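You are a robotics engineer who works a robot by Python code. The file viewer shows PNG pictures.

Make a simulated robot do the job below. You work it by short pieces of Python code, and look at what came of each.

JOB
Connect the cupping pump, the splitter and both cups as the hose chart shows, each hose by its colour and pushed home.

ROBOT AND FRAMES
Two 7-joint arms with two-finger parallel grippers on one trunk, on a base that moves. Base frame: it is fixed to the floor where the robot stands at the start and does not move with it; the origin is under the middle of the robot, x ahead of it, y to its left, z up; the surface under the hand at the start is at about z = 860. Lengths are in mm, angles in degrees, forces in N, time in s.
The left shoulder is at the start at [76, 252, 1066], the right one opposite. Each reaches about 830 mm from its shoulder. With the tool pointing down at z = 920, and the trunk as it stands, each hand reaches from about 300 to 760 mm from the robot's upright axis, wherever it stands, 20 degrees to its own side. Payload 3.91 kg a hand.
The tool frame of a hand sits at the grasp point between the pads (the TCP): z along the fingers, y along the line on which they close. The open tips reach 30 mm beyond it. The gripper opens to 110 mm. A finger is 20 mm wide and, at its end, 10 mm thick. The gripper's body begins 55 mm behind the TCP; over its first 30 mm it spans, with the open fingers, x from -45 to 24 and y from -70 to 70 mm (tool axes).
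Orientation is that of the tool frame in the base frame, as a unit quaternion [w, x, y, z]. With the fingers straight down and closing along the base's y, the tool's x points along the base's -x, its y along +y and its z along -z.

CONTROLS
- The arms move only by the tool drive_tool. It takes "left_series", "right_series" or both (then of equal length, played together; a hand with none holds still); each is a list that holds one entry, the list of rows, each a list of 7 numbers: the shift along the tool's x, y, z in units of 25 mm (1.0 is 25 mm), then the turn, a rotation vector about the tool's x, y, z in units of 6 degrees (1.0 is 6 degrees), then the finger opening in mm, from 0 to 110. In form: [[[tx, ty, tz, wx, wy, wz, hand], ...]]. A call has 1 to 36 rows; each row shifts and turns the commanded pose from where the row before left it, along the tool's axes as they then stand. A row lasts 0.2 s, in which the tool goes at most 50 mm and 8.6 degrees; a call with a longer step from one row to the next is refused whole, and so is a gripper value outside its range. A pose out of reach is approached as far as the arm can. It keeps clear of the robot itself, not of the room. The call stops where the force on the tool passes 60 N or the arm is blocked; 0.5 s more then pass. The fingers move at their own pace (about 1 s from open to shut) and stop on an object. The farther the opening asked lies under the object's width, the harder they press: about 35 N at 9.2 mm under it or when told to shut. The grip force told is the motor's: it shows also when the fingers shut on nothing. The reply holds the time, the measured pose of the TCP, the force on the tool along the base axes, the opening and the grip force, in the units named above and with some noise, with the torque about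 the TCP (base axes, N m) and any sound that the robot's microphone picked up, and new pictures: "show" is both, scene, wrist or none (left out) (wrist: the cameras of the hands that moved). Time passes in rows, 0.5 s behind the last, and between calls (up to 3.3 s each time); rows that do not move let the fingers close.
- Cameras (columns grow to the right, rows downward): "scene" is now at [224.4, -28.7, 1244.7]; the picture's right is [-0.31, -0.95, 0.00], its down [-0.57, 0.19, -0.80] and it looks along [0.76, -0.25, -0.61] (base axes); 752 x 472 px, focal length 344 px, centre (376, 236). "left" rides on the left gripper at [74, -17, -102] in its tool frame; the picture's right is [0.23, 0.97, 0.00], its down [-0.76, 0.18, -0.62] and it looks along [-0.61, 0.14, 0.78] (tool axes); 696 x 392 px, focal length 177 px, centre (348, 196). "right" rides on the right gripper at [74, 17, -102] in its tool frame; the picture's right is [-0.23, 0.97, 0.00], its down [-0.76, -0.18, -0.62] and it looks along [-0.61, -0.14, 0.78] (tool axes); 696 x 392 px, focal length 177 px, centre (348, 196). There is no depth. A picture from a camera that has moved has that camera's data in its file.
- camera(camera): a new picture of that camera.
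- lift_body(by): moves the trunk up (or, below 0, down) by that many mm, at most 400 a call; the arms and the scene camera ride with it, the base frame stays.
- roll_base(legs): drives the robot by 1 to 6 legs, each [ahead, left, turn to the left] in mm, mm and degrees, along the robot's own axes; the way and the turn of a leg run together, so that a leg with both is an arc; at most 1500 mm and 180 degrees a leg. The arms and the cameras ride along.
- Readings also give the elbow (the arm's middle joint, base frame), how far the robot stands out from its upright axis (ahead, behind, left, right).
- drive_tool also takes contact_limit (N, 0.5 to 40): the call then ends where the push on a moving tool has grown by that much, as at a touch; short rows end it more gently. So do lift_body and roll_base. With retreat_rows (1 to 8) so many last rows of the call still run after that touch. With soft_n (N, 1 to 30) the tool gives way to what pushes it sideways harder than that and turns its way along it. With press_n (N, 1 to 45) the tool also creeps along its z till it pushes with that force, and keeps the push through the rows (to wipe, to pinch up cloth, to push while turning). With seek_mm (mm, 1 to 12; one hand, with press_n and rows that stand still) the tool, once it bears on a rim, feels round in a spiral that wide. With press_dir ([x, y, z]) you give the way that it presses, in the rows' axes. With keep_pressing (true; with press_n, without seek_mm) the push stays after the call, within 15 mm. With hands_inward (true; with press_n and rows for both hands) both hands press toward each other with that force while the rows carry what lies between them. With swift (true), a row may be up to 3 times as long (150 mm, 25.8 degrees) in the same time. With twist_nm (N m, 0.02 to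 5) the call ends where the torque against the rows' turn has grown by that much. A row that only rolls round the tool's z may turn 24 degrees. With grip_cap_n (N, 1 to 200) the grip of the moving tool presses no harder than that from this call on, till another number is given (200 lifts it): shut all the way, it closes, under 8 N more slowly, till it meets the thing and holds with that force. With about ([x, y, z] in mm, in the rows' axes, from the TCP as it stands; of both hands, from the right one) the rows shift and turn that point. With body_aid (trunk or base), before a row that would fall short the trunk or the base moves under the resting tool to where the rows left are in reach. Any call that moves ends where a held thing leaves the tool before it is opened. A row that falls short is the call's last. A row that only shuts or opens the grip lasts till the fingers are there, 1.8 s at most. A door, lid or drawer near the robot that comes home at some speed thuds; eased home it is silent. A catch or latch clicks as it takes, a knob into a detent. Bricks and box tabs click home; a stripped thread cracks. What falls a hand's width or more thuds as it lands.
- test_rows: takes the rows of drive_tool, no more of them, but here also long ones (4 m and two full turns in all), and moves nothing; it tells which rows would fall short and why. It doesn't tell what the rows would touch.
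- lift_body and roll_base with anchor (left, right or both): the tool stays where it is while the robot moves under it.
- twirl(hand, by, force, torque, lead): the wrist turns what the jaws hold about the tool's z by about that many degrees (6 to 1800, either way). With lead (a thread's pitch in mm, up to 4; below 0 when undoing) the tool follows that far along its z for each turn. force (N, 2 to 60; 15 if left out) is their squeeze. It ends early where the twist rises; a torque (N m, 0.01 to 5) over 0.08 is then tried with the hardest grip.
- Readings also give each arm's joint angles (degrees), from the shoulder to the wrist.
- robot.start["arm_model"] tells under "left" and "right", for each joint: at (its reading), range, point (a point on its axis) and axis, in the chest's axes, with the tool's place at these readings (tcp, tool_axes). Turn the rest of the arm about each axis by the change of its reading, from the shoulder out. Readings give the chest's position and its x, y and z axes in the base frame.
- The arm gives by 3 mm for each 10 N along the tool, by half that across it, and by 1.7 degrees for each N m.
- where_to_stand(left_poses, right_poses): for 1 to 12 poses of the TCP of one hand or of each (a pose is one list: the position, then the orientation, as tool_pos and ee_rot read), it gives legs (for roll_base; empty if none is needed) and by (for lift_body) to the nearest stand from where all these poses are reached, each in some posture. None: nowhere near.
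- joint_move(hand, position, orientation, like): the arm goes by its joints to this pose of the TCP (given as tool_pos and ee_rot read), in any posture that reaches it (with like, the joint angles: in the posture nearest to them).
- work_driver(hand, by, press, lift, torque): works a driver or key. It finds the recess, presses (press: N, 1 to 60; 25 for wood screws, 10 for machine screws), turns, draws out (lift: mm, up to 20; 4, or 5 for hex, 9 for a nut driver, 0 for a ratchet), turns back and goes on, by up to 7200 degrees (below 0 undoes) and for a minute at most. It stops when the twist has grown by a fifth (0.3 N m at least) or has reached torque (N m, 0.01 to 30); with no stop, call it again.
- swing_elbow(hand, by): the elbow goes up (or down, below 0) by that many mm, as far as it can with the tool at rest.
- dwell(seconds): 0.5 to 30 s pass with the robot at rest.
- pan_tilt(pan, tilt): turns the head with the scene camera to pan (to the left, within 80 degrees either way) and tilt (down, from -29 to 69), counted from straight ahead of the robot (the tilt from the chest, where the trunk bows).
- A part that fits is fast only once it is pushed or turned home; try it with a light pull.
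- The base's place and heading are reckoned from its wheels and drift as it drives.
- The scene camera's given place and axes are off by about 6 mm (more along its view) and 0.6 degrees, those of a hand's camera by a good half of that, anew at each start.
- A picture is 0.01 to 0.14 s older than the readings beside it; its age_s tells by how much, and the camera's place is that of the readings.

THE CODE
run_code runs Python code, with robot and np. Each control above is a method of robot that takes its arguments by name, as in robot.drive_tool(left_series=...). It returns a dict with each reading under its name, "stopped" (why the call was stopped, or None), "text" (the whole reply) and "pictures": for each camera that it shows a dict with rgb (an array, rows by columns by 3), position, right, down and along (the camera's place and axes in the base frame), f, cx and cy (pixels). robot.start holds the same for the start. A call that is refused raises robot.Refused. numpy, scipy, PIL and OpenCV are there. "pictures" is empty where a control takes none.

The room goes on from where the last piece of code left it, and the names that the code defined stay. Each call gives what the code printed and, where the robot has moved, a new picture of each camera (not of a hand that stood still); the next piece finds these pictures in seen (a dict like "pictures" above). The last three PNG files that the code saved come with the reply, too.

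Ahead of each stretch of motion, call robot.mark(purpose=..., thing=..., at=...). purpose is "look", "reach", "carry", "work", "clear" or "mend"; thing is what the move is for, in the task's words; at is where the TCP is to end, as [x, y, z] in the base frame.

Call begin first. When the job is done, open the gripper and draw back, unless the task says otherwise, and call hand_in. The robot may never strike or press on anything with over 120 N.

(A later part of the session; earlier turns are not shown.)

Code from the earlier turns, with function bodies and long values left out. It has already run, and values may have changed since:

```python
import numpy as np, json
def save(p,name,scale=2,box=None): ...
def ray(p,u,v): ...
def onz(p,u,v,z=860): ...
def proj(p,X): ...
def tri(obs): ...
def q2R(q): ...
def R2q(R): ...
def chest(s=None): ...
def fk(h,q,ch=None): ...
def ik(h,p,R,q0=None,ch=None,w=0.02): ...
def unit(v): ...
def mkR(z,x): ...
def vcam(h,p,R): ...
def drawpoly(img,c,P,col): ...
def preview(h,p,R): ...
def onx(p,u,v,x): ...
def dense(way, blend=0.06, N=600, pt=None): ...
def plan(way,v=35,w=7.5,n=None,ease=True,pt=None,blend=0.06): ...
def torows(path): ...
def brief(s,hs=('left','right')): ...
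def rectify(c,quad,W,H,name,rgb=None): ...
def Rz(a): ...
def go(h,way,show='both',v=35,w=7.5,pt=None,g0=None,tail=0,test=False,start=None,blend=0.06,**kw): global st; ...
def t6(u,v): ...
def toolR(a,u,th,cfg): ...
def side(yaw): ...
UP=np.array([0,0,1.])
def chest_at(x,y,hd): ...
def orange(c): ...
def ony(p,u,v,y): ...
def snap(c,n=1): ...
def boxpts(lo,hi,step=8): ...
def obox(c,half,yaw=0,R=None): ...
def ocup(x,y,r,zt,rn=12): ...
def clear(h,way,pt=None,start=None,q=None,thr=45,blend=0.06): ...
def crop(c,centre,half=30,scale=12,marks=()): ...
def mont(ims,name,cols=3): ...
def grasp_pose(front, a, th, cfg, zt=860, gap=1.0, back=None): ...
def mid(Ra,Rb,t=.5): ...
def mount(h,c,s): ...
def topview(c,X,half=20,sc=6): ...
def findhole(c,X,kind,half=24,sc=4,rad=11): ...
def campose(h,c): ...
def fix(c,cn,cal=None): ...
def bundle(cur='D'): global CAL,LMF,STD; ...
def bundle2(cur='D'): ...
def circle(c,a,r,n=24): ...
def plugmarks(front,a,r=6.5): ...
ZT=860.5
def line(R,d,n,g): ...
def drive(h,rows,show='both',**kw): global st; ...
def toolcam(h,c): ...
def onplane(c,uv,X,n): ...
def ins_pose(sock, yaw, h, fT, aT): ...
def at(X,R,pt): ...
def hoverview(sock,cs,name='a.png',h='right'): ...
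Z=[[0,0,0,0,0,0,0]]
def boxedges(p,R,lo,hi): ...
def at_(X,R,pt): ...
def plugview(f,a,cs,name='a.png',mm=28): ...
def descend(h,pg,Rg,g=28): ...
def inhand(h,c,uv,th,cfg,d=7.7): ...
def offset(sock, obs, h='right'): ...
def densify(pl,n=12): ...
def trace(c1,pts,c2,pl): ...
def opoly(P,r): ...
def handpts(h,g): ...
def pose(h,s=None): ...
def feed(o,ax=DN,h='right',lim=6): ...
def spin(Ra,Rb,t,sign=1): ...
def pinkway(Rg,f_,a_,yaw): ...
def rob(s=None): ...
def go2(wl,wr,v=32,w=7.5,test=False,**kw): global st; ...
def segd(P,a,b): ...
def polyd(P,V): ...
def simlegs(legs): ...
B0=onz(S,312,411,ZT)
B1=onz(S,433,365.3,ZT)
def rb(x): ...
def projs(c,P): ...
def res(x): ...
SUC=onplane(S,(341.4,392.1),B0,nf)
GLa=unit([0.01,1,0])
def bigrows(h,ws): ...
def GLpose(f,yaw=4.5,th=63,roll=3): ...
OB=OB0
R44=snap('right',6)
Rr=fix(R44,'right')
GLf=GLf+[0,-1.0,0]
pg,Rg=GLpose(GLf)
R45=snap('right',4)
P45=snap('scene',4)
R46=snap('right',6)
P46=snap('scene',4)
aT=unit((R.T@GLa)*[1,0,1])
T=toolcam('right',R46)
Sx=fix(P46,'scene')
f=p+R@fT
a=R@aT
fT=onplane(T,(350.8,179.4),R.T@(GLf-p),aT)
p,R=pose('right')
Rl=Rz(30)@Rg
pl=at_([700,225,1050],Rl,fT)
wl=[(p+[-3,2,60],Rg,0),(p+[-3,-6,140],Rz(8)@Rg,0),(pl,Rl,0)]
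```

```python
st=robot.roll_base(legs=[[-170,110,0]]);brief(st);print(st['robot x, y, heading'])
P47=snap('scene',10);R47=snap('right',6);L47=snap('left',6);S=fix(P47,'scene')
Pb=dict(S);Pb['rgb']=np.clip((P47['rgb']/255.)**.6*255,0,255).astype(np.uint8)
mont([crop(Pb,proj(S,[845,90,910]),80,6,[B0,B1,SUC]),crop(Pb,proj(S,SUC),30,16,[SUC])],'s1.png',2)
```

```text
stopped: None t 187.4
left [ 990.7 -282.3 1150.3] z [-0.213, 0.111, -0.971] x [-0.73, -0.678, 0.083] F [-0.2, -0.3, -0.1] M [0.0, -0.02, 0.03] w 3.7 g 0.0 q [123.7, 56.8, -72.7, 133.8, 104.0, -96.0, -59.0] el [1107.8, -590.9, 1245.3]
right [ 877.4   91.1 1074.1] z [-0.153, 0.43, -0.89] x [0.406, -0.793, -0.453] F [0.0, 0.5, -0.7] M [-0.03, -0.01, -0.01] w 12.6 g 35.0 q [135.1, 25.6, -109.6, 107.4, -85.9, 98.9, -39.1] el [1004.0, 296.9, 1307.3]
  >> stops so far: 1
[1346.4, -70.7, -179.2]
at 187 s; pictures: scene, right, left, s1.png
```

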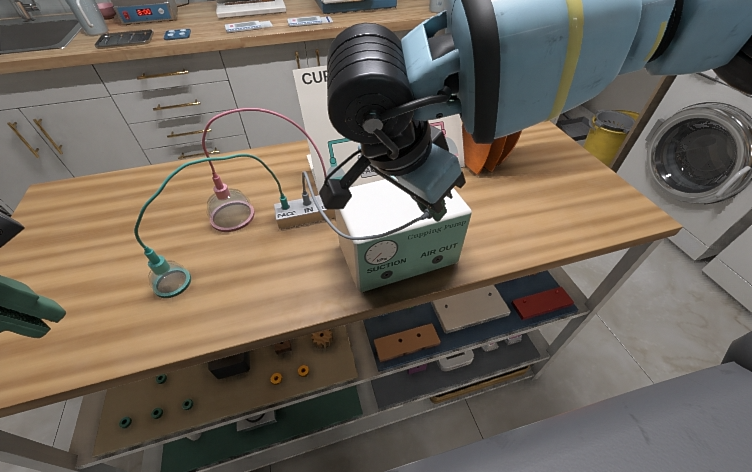

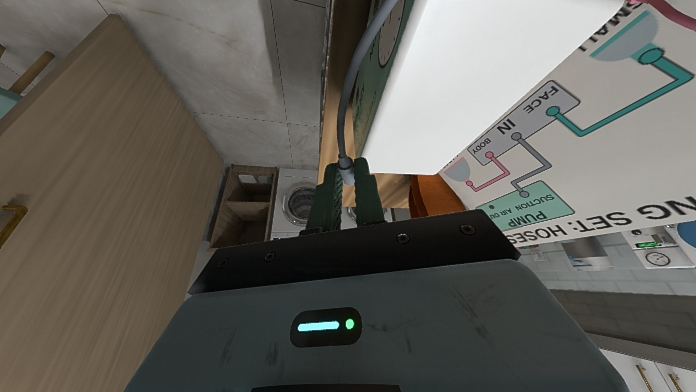

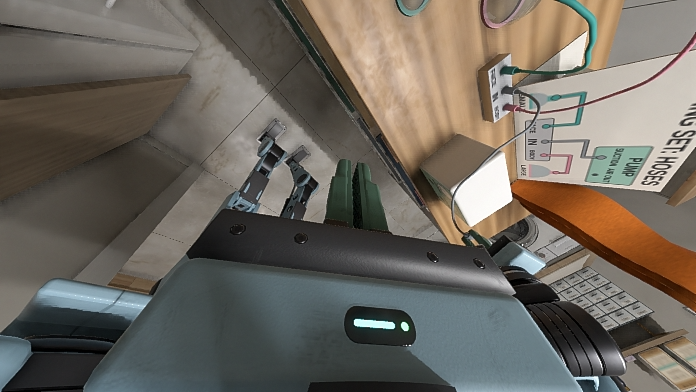

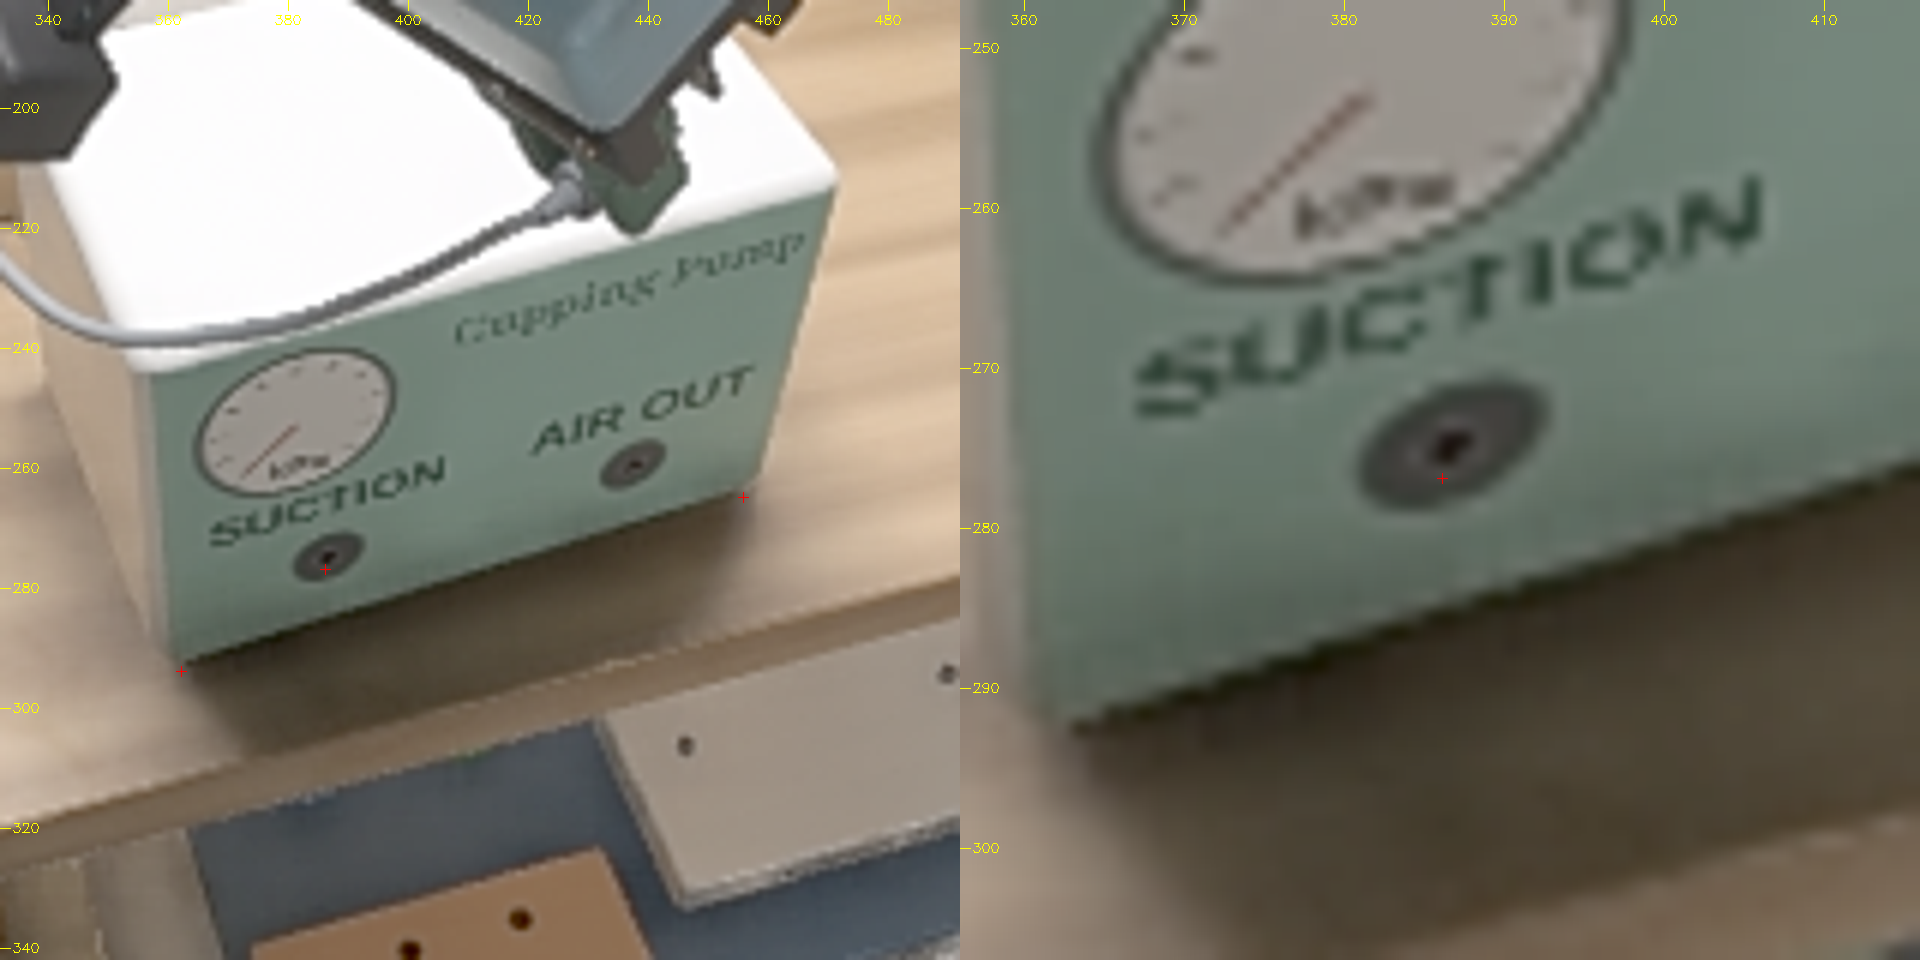

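```python
E=np.array([onz(S,*u,ZT) for u in [(364,292.2),(385,285.6),(417,275.6),(455,263.5)]]);print(E)
ty=unit(E[-1]-E[0]);nf=np.array([ty[1],-ty[0],0]);yaw=np.degrees(np.arctan2(nf[1],nf[0]));print(yaw)
SUC2=onplane(S,(386.7,274.8),E.mean(0),nf);print(SUC2,onplane(S,(437.6,259.3),E.mean(0),nf),SUC)
SUC=SUC2;yaw=(yaw+5.7)/2;nf=Rz(yaw)[:,0];ty=Rz(yaw)[:,1];axp=-nf
OB['pump']=obox(np.r_[(SUC-64.5*nf+48.5*ty)[:2],ZT+68],[64.5,100,68],yaw)
th=np.degrees(np.arccos(aT[2]));phi=32
u=np.cos(np.radians(phi))*UP+np.sin(np.radians(phi))*ty
Ri=toolR(axp,u,th,'H');print(th,Ri@aT)
p,R=pose('right');R2=mid(R,Ri,.5);R3=mid(R,Ri,.92)
w2=[(at_(SUC+nf*36-ty*5+UP*125,R2,fT),R2,0),(at_(SUC+nf*30-ty*14+UP*40,R3,fT),R3,0),(at_(SUC+nf*21,Ri,fT),Ri,0)]
clear('right',w2,pt=fT);go('right',w2,v=22,w=6,pt=fT,test=True)
```

```text
[[852.3   3.8 860.5]
 [848.2  42.9 860.5]
 [841.8 104.9 860.5]
 [833.4 182.6 860.5]]
6.014895661004462
[847.9  45.7 891.4] [837.7 142.4 890.9] [850.3  44.1 889.2]
63.43674754066072 [-1.  -0.1  0. ]
clear: finger/table 20@16, finger/pump 25@16, body/pump 30@16 | n 16 q [ 113.    52.5 -118.9  124.3 -133.6   31.8  -83.1] e 0.0 el [1067.7  425.  1183.5]
16 rows; test: every row is in reach
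at 187 s; pictures: scene
```

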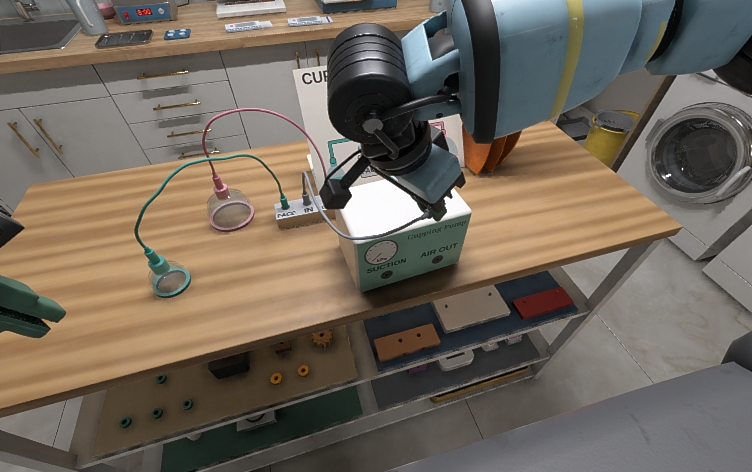

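```python
robot.mark(purpose='carry',thing='grey hose to pump SUCTION',at=[float(v) for v in w2[-1][0]])
go('right',w2,v=22,w=6,pt=fT)
P48=snap('scene',10);R48=snap('right',10);L48=snap('left',10)
def bright(c,g=.6):
    d=dict(c);d['rgb']=np.clip((c['rgb']/255.)**g*255,0,255).astype(np.uint8);return d
def portview(cs,name):
    p,R=pose('right');f=p+R@fT;a=R@aT;A=[];B=[]
    for c,cn in cs:
        c=bright(fix(c,cn));hf={'scene':20,'right':25,'left':15}[cn];s=600//(2*hf);m=proj(c,(SUC+f)/2)
        A.append(crop(c,m,hf,s,[circle(SUC,nf,11),SUC,circle(f,a,6.5),f+9*a]));B.append(crop(c,m,hf,s))
    mont(A+B,name,len(cs))
portview([(P48,'scene'),(R48,'right'),(L48,'left')],'v1.png')
```

```text
stopped: None t 190.9
right [892.5  62.5 913.3] z [-0.396, -0.516, -0.759] x [0.914, -0.142, -0.38] F [0.6, -0.5, 0.4] M [0.01, -0.01, -0.01] w 12.6 g 35.5 q [112.7, 52.5, -118.4, 124.1, -133.0, 32.0, -83.8] el [1066.9, 426.6, 1181.8]
  >> right joints allow a turn about the tool's z of: [340.0, -130.0]
  >> stops so far: 1
  err [-0.7 -1.   1.3] [0.1 0.  0.1] rows 16
at 191 s; pictures: scene, right, v1.png
```

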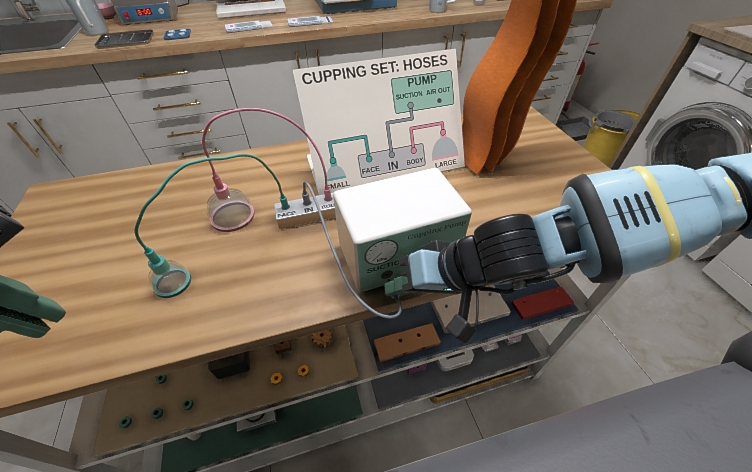

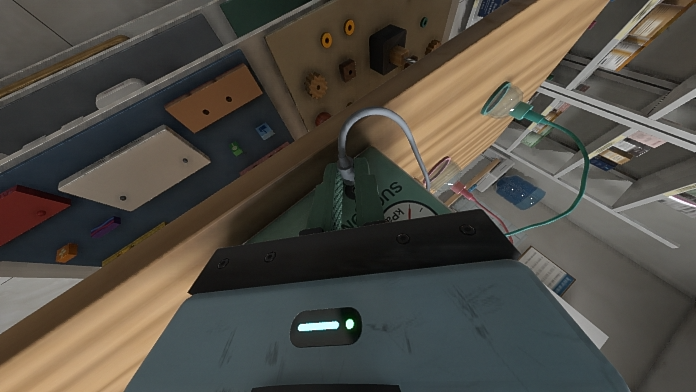

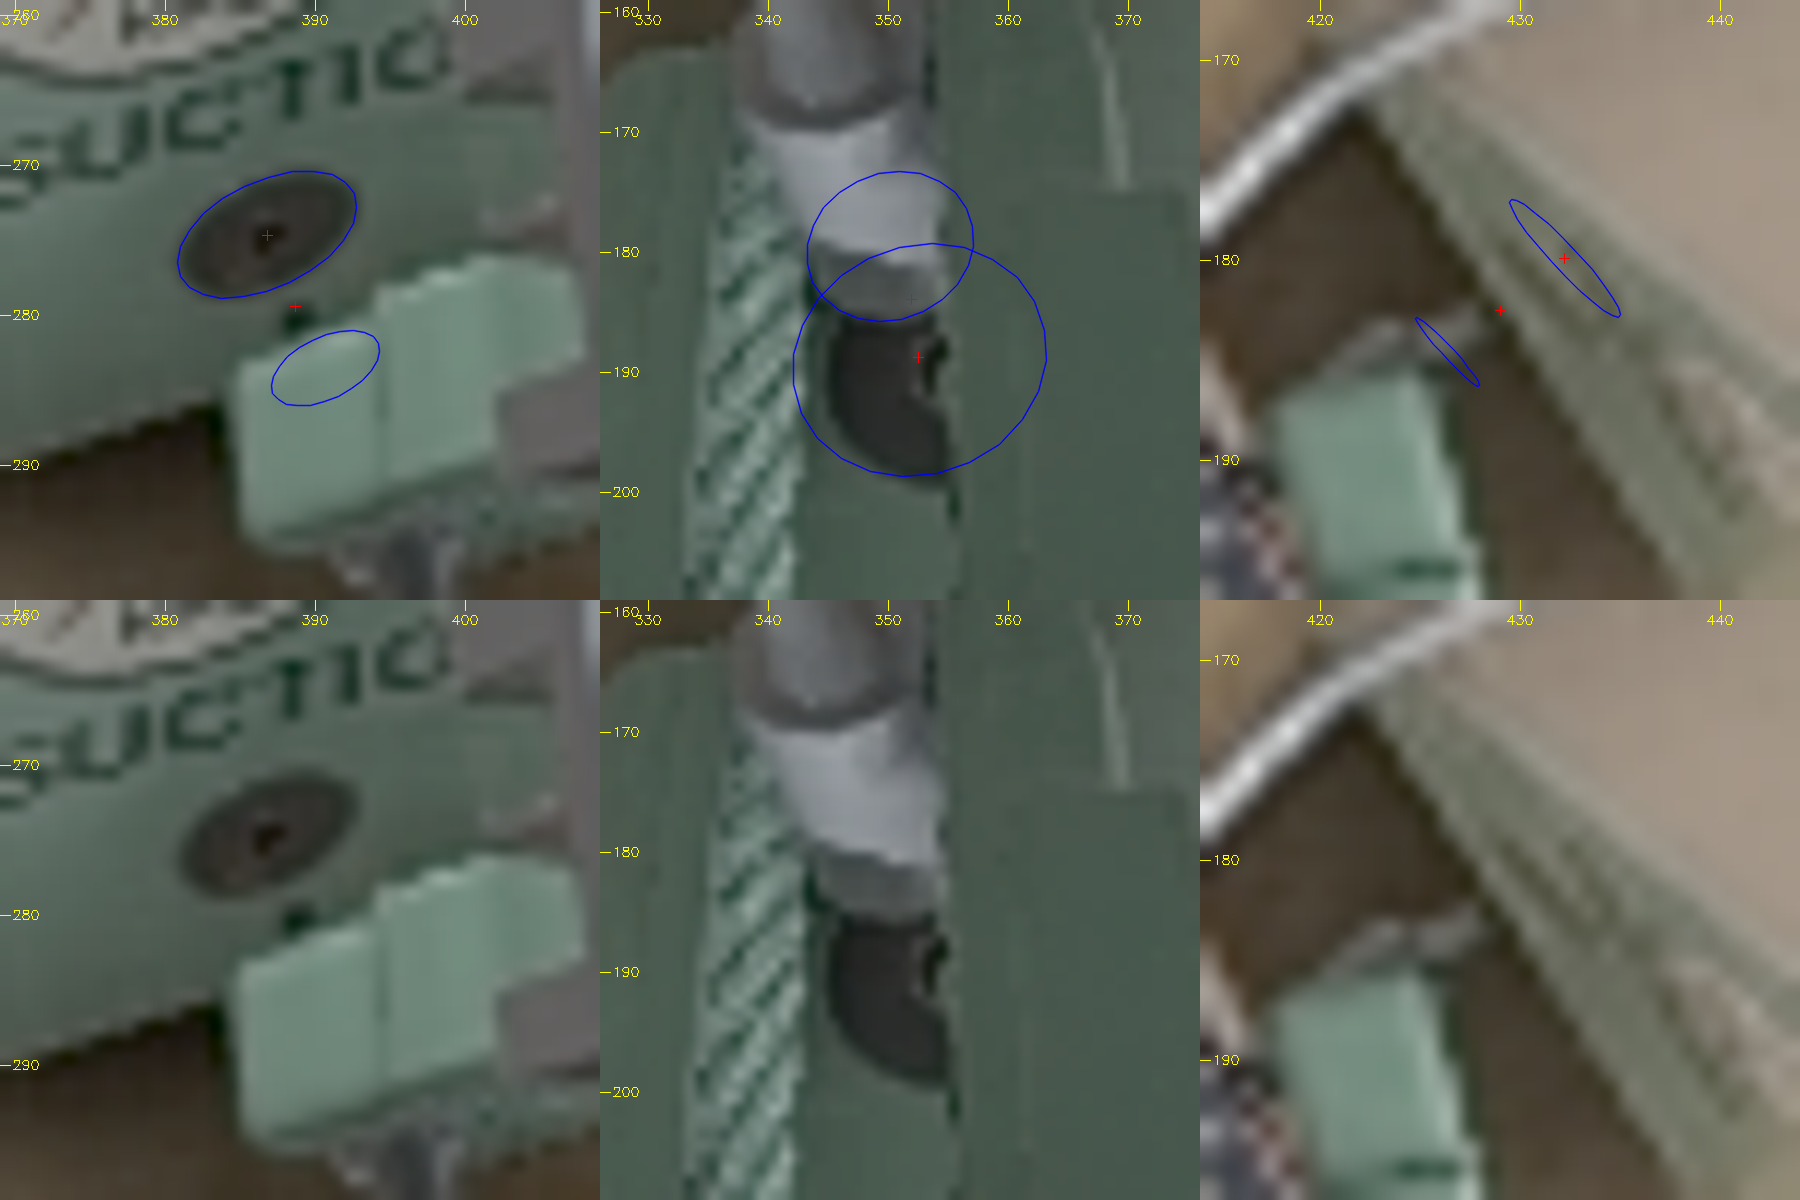

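```python
o=offset(SUC,[(P48,'scene',(386.8,274.8),7.5,(388.9,280.5)),(R48,'right',(355.1,189.6),0,(350.8,179.4))])
print('gap',o@nf,'side',o@ty,'up',o[2])
p,R=pose('right');f=p+R@fT;a=R@aT
for c,cn in((P48,'scene'),(R48,'right')):
    c=fix(c,cn);print(cn,proj(c,SUC),proj(c,f),proj(c,f+7.5*a),[np.round(proj(c,SUC+d)-proj(c,SUC),2).tolist() for d in(nf,ty,UP)])
print(tri([(fix(P48,'scene'),386.8,274.8),(fix(R48,'right'),355.1,189.6)]),tri([(fix(P48,'scene'),386.8,274.8),(fix(R48,'right'),355.1,189.6),(fix(L48,'left'),430.4,181.5)]))
Lc=bright(fix(L48,'left'))
F=[[p+R@[x,y,30] for x,y in((-10,s*6.5),(10,s*6.5),(10,s*16.5),(-10,s*16.5),(-10,s*6.5))] for s in(1,-1)]
mont([crop(Lc,(426,186),20,20,F+[circle(f,a,6.5),circle(SUC,nf,11),E[[0,-1]]]),crop(Lc,(426,186),20,20)],'v2.png',2)
```

```text
delta [-1.2  0.4 -2.6] tip-sock [10.   0.6 -1.4]
gap 10.016950025595833 side -0.4297233854973025 up -1.3541564434021893
scene [386.8 274.6] [390.7 283.5] [389.  280.1] [[0.21, 0.44], [0.54, -0.17], [0.01, -0.35]]
right [352.5 188.8] [350.1 179.4] [351.6 183.2] [[-0.18, -0.43], [-0.76, 0.61], [0.6, 0.64]]
(array([850.9,  45. , 895.3]), [0.2, 0.2]) (array([853.2,  44.7, 895.8]), [1.6, 1.2, 2.5])
at 191 s; pictures: v2.png
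```

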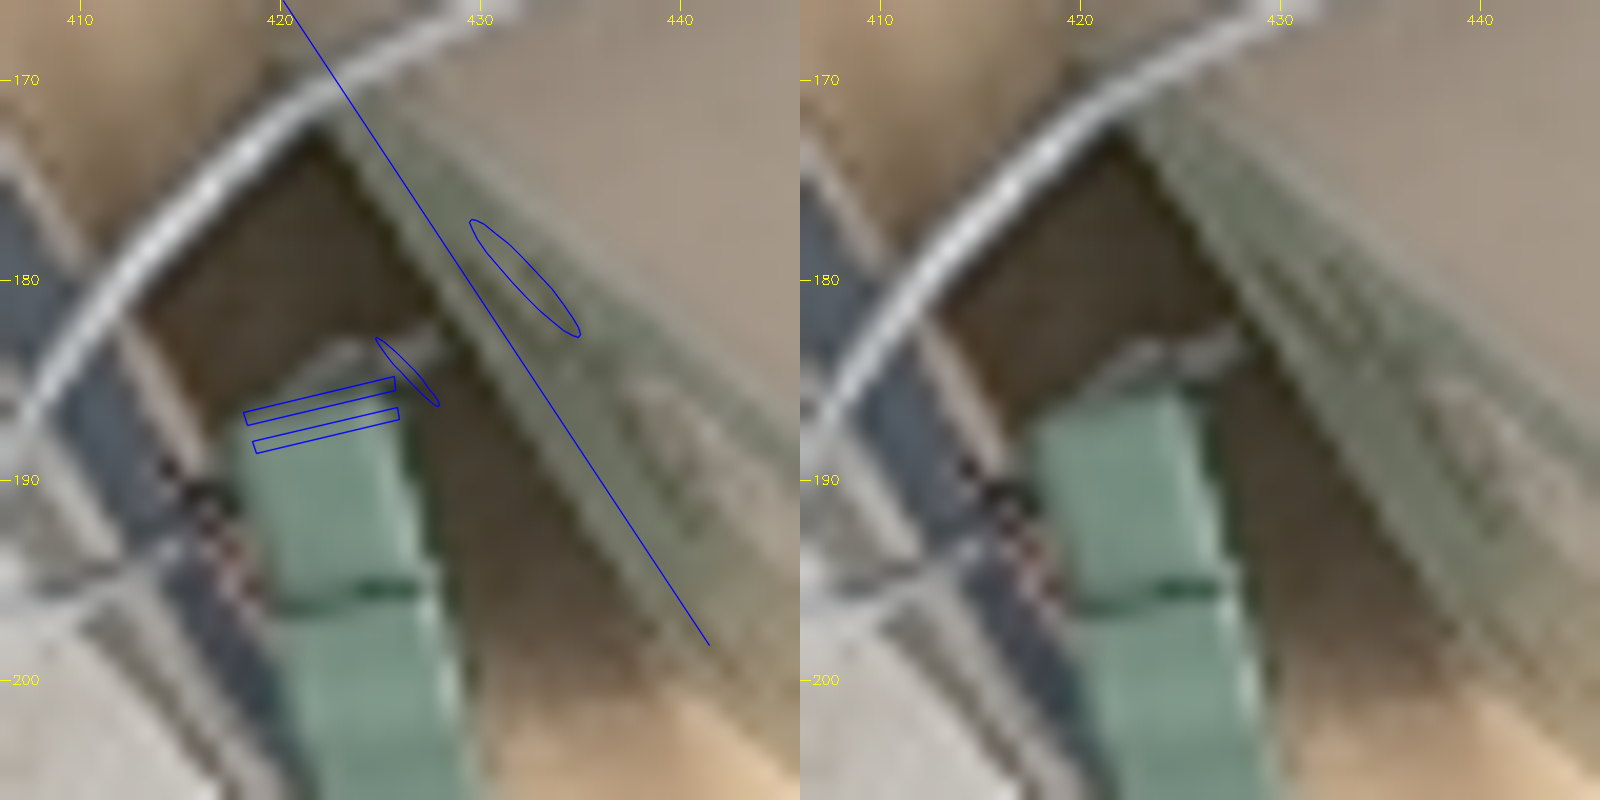

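```python
SUC=np.array([850.9,45,895.0])
o=offset(SUC,[(P48,'scene',(386.8,274.8),7.5,(388.9,280.5)),(R48,'right',(355.1,189.6),0,(350.8,179.4)),(L48,'left',(430.8,181.2),6,(427.3,183.4))])
print('gap',o@nf,'side',o@ty,'up',o[2])
p0,R=pose('right');gap0=o@nf
robot.mark(purpose='work',thing='grey hose into pump SUCTION',at=[float(v) for v in p0-o+9*axp])
dep=feed(o,axp,lim=5)
P49=snap('scene',8);R49=snap('right',8);L49=snap('left',8)
portview([(P49,'scene'),(R49,'right'),(L49,'left')],'v3.png')
```

```text
delta [ 0.5 -0.4  0.2] tip-sock [ 8.7  0.5 -2.1]
gap 8.72841573843599 side -0.4034468730246163 up -2.0720231649228253
stopped: stopped in row 10 (right hand): the force on the tool changed by as much as was asked; the commanded pose now lies on the row's line, as far along as the tool got t 193.4
right [881.3  61.7 916.2] z [-0.395, -0.517, -0.76] x [0.914, -0.141, -0.38] F [1.7, 0.3, 2.7] M [-0.06, 0.03, 0.02] w 12.6 g 35.1 q [113.7, 51.5, -118.6, 122.1, -130.2, 31.0, -85.8] el [1063.9, 420.0, 1186.0]
  >> right joints allow a turn about the tool's z of: [340.0, -130.0]
  >> stops so far: 1
  >> stopped in row 10 (right hand): the force on the tool changed by as much as was asked; the commanded pose now lies on the row's line, as far along as the tool got
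  true [881.3  61.7 916.2]
  depth 2.5
at 193 s; pictures: scene, right, v3.png
```

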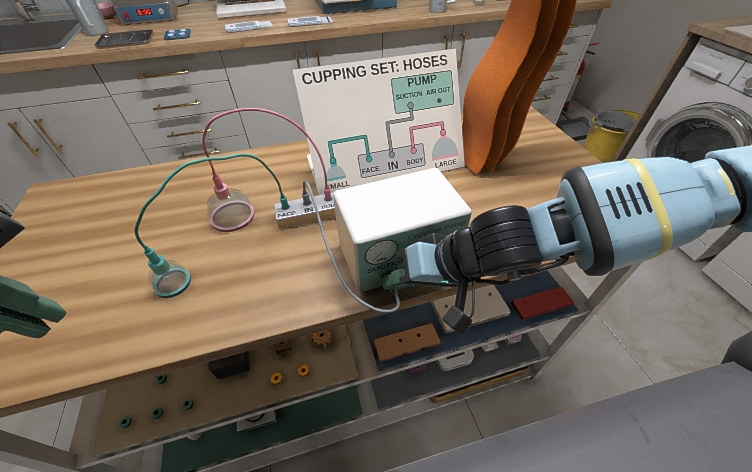

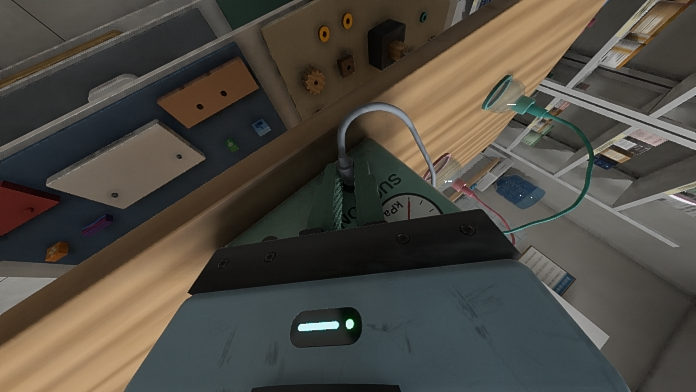

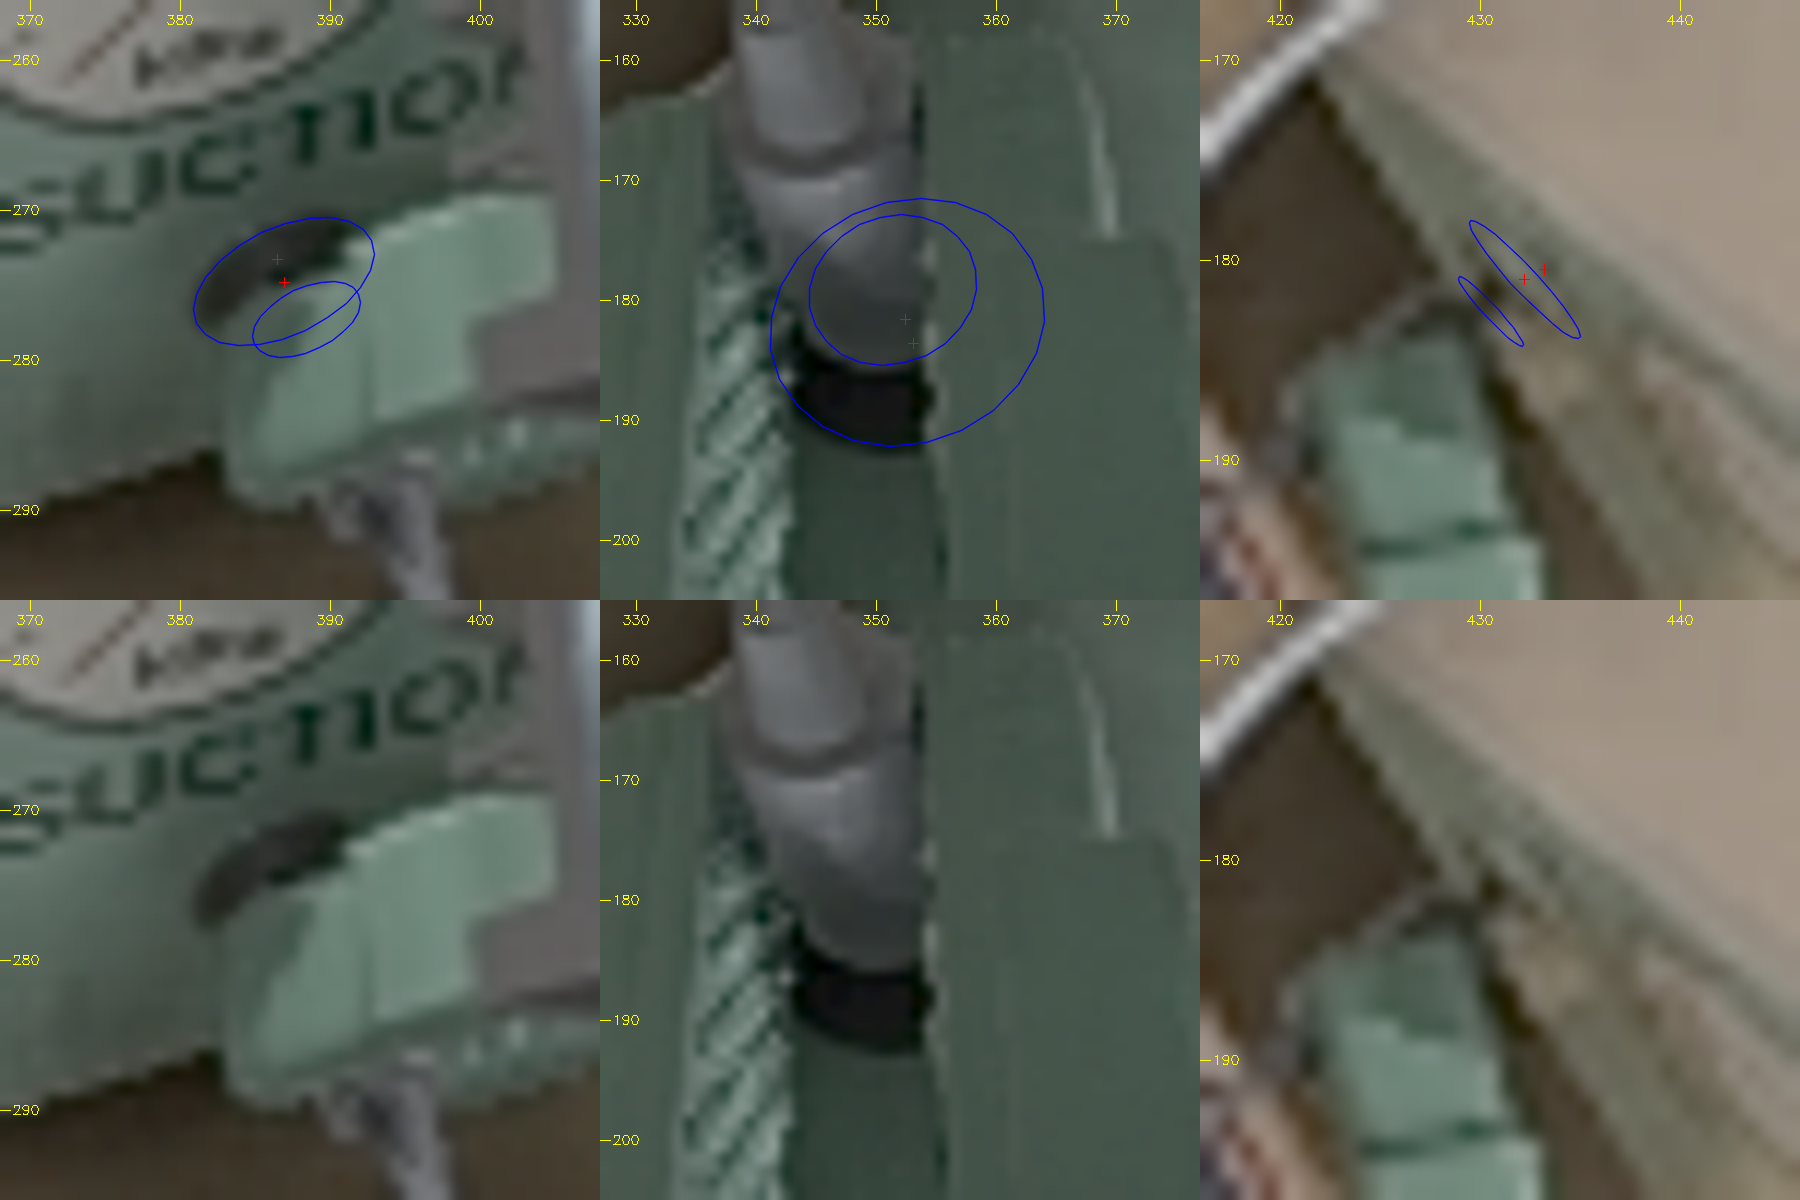

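```python
p1,R=pose('right')
rows=line(R,axp*2+UP*1.1-ty*.3,2,0)+line(R,axp*12,8,0)
p2,R=drive('right',rows,contact_limit=18,show='none');print('went',(p2-p1)@axp,'depth',(p2-p0)@axp-gap0)
P50=snap('scene',8);R50=snap('right',8);L50=snap('left',8)
portview([(P50,'scene'),(R50,'right'),(L50,'left')],'v4.png')
```

```text
stopped: None t 195.6
right [874.9  61.4 916.5] z [-0.384, -0.518, -0.764] x [0.919, -0.138, -0.369] F [13.9, 0.8, 2.3] M [-0.08, -0.12, 0.16] w 12.6 g 34.8 q [114.7, 50.3, -119.3, 120.1, -126.6, 29.8, -88.3] el [1059.1, 418.1, 1187.7]
  >> right joints allow a turn about the tool's z of: [340.0, -130.0]
  >> heard: snap
  >> stops so far: 1
  true [874.9  61.4 916.5]
went 6.441745163906433 depth 8.928328984397828
at 196 s; pictures: scene, right, v4.png
```

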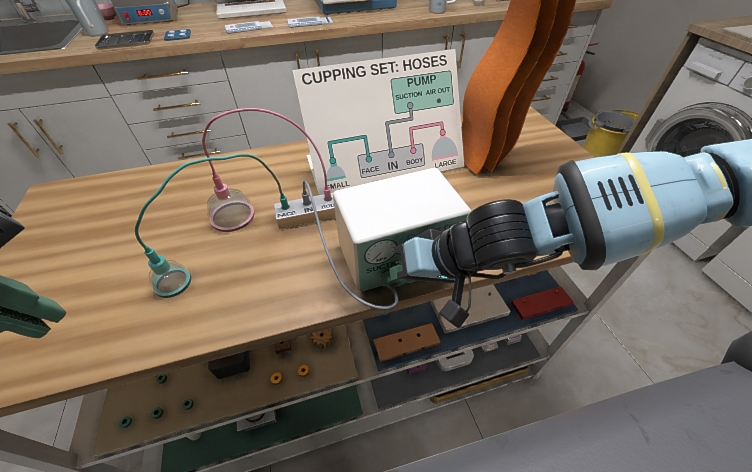

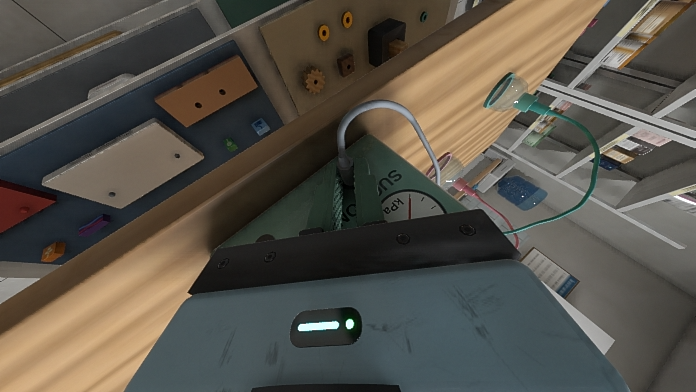

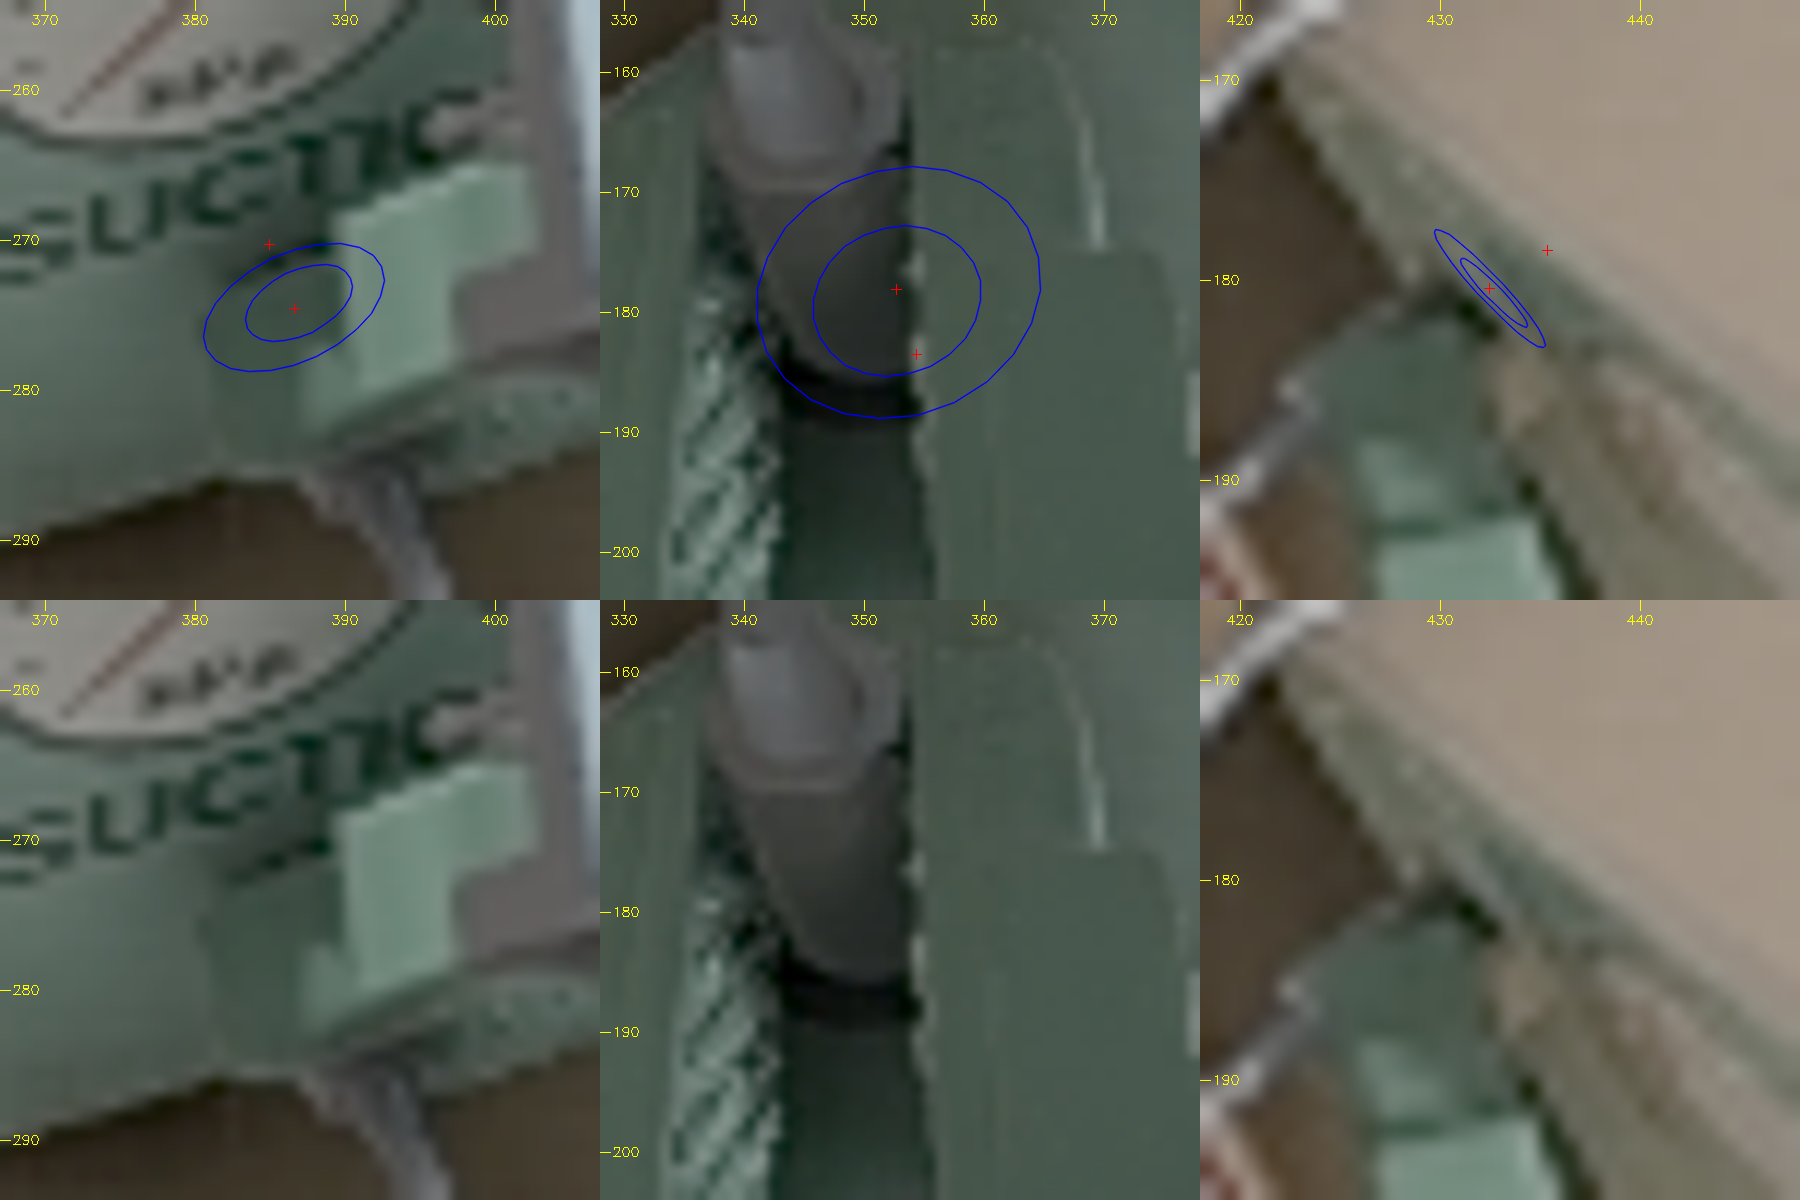

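```python
robot.mark(purpose='work',thing='grey hose in pump SUCTION, light pull',at=[float(v) for v in p2])
p3,R=drive('right',line(R,nf*9.8,4,0)+Z*3,show='none');print('came back',(p3-p2)@nf)
```

```text
stopped: None t 197.1
right [876.   61.2 916.1] z [-0.399, -0.515, -0.759] x [0.913, -0.144, -0.382] F [-3.0, -1.6, -0.1] M [-0.02, 0.09, -0.04] w 12.6 g 35.0 q [113.5, 51.0, -118.2, 121.1, -129.5, 31.0, -86.3] el [1062.8, 419.4, 1185.5]
  >> right joints allow a turn about the tool's z of: [340.0, -130.0]
  >> stops so far: 1
  true [876.   61.2 916.1]
came back 1.1181986715384788
at 197 s; pictures: scene
```

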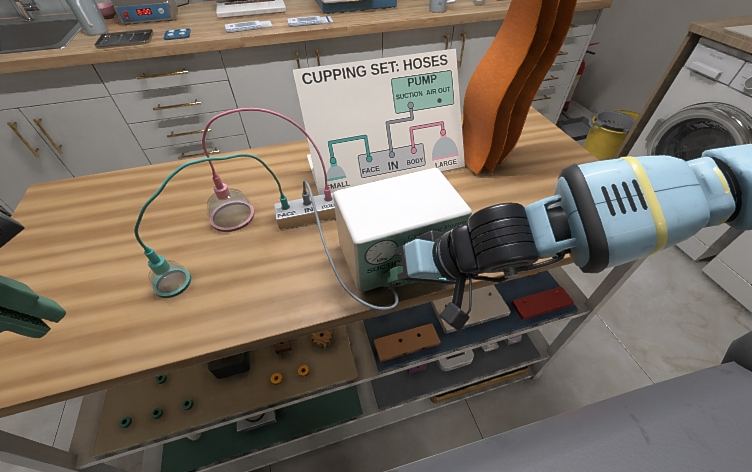

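```python
p,R=pose('right');pe=p-R[:,2]*190+[0,25,0]
robot.mark(purpose='clear',thing='grey hose',at=[float(v) for v in pe])
rows=[[0,0,0,0,0,0,27]]+torows(plan([(p,R,27),(p-R[:,2]*35,R,27),(pe,R,50)],v=32,w=6))
t=robot.test_rows(right_series=[rows])['text'];print(t)
if 'every row is in reach' in t:
    drive('right',rows)
    P51=snap('scene',10);R51=snap('right',8);L51=snap('left',8)
    save(P51,'f1.png',4.5,(115,40,495,335))
    S=fix(P51,'scene');Rr=fix(R51,'right');Ll=fix(L51,'left')
    M=[circle(SUC,nf,6.5),circle(SUC+26*nf,nf,6.5)]
    mont([crop(bright(c),proj(c,SUC+10*nf),20,15,m) for m in(M,()) for c in(S,Rr,Ll)],'f2.png',3)
```

```text
every row is in reach
stopped: None t 199.8
right [ 952.2  185.6 1059.3] z [-0.4, -0.52, -0.755] x [0.912, -0.145, -0.383] F [-1.3, -0.2, -0.5] M [0.02, -0.01, -0.02] w 48.4 g 0.1 q [141.0, 86.0, -118.3, 137.8, -86.9, 48.7, -126.3] el [1238.9, 507.8, 1206.0]
  >> right joints allow a turn about the tool's z of: [290.0, -40.0]
  >> stops so far: 1
  true [ 952.2  185.6 1059.3]
at 200 s; pictures: scene, right, f1.png, f2.png
```

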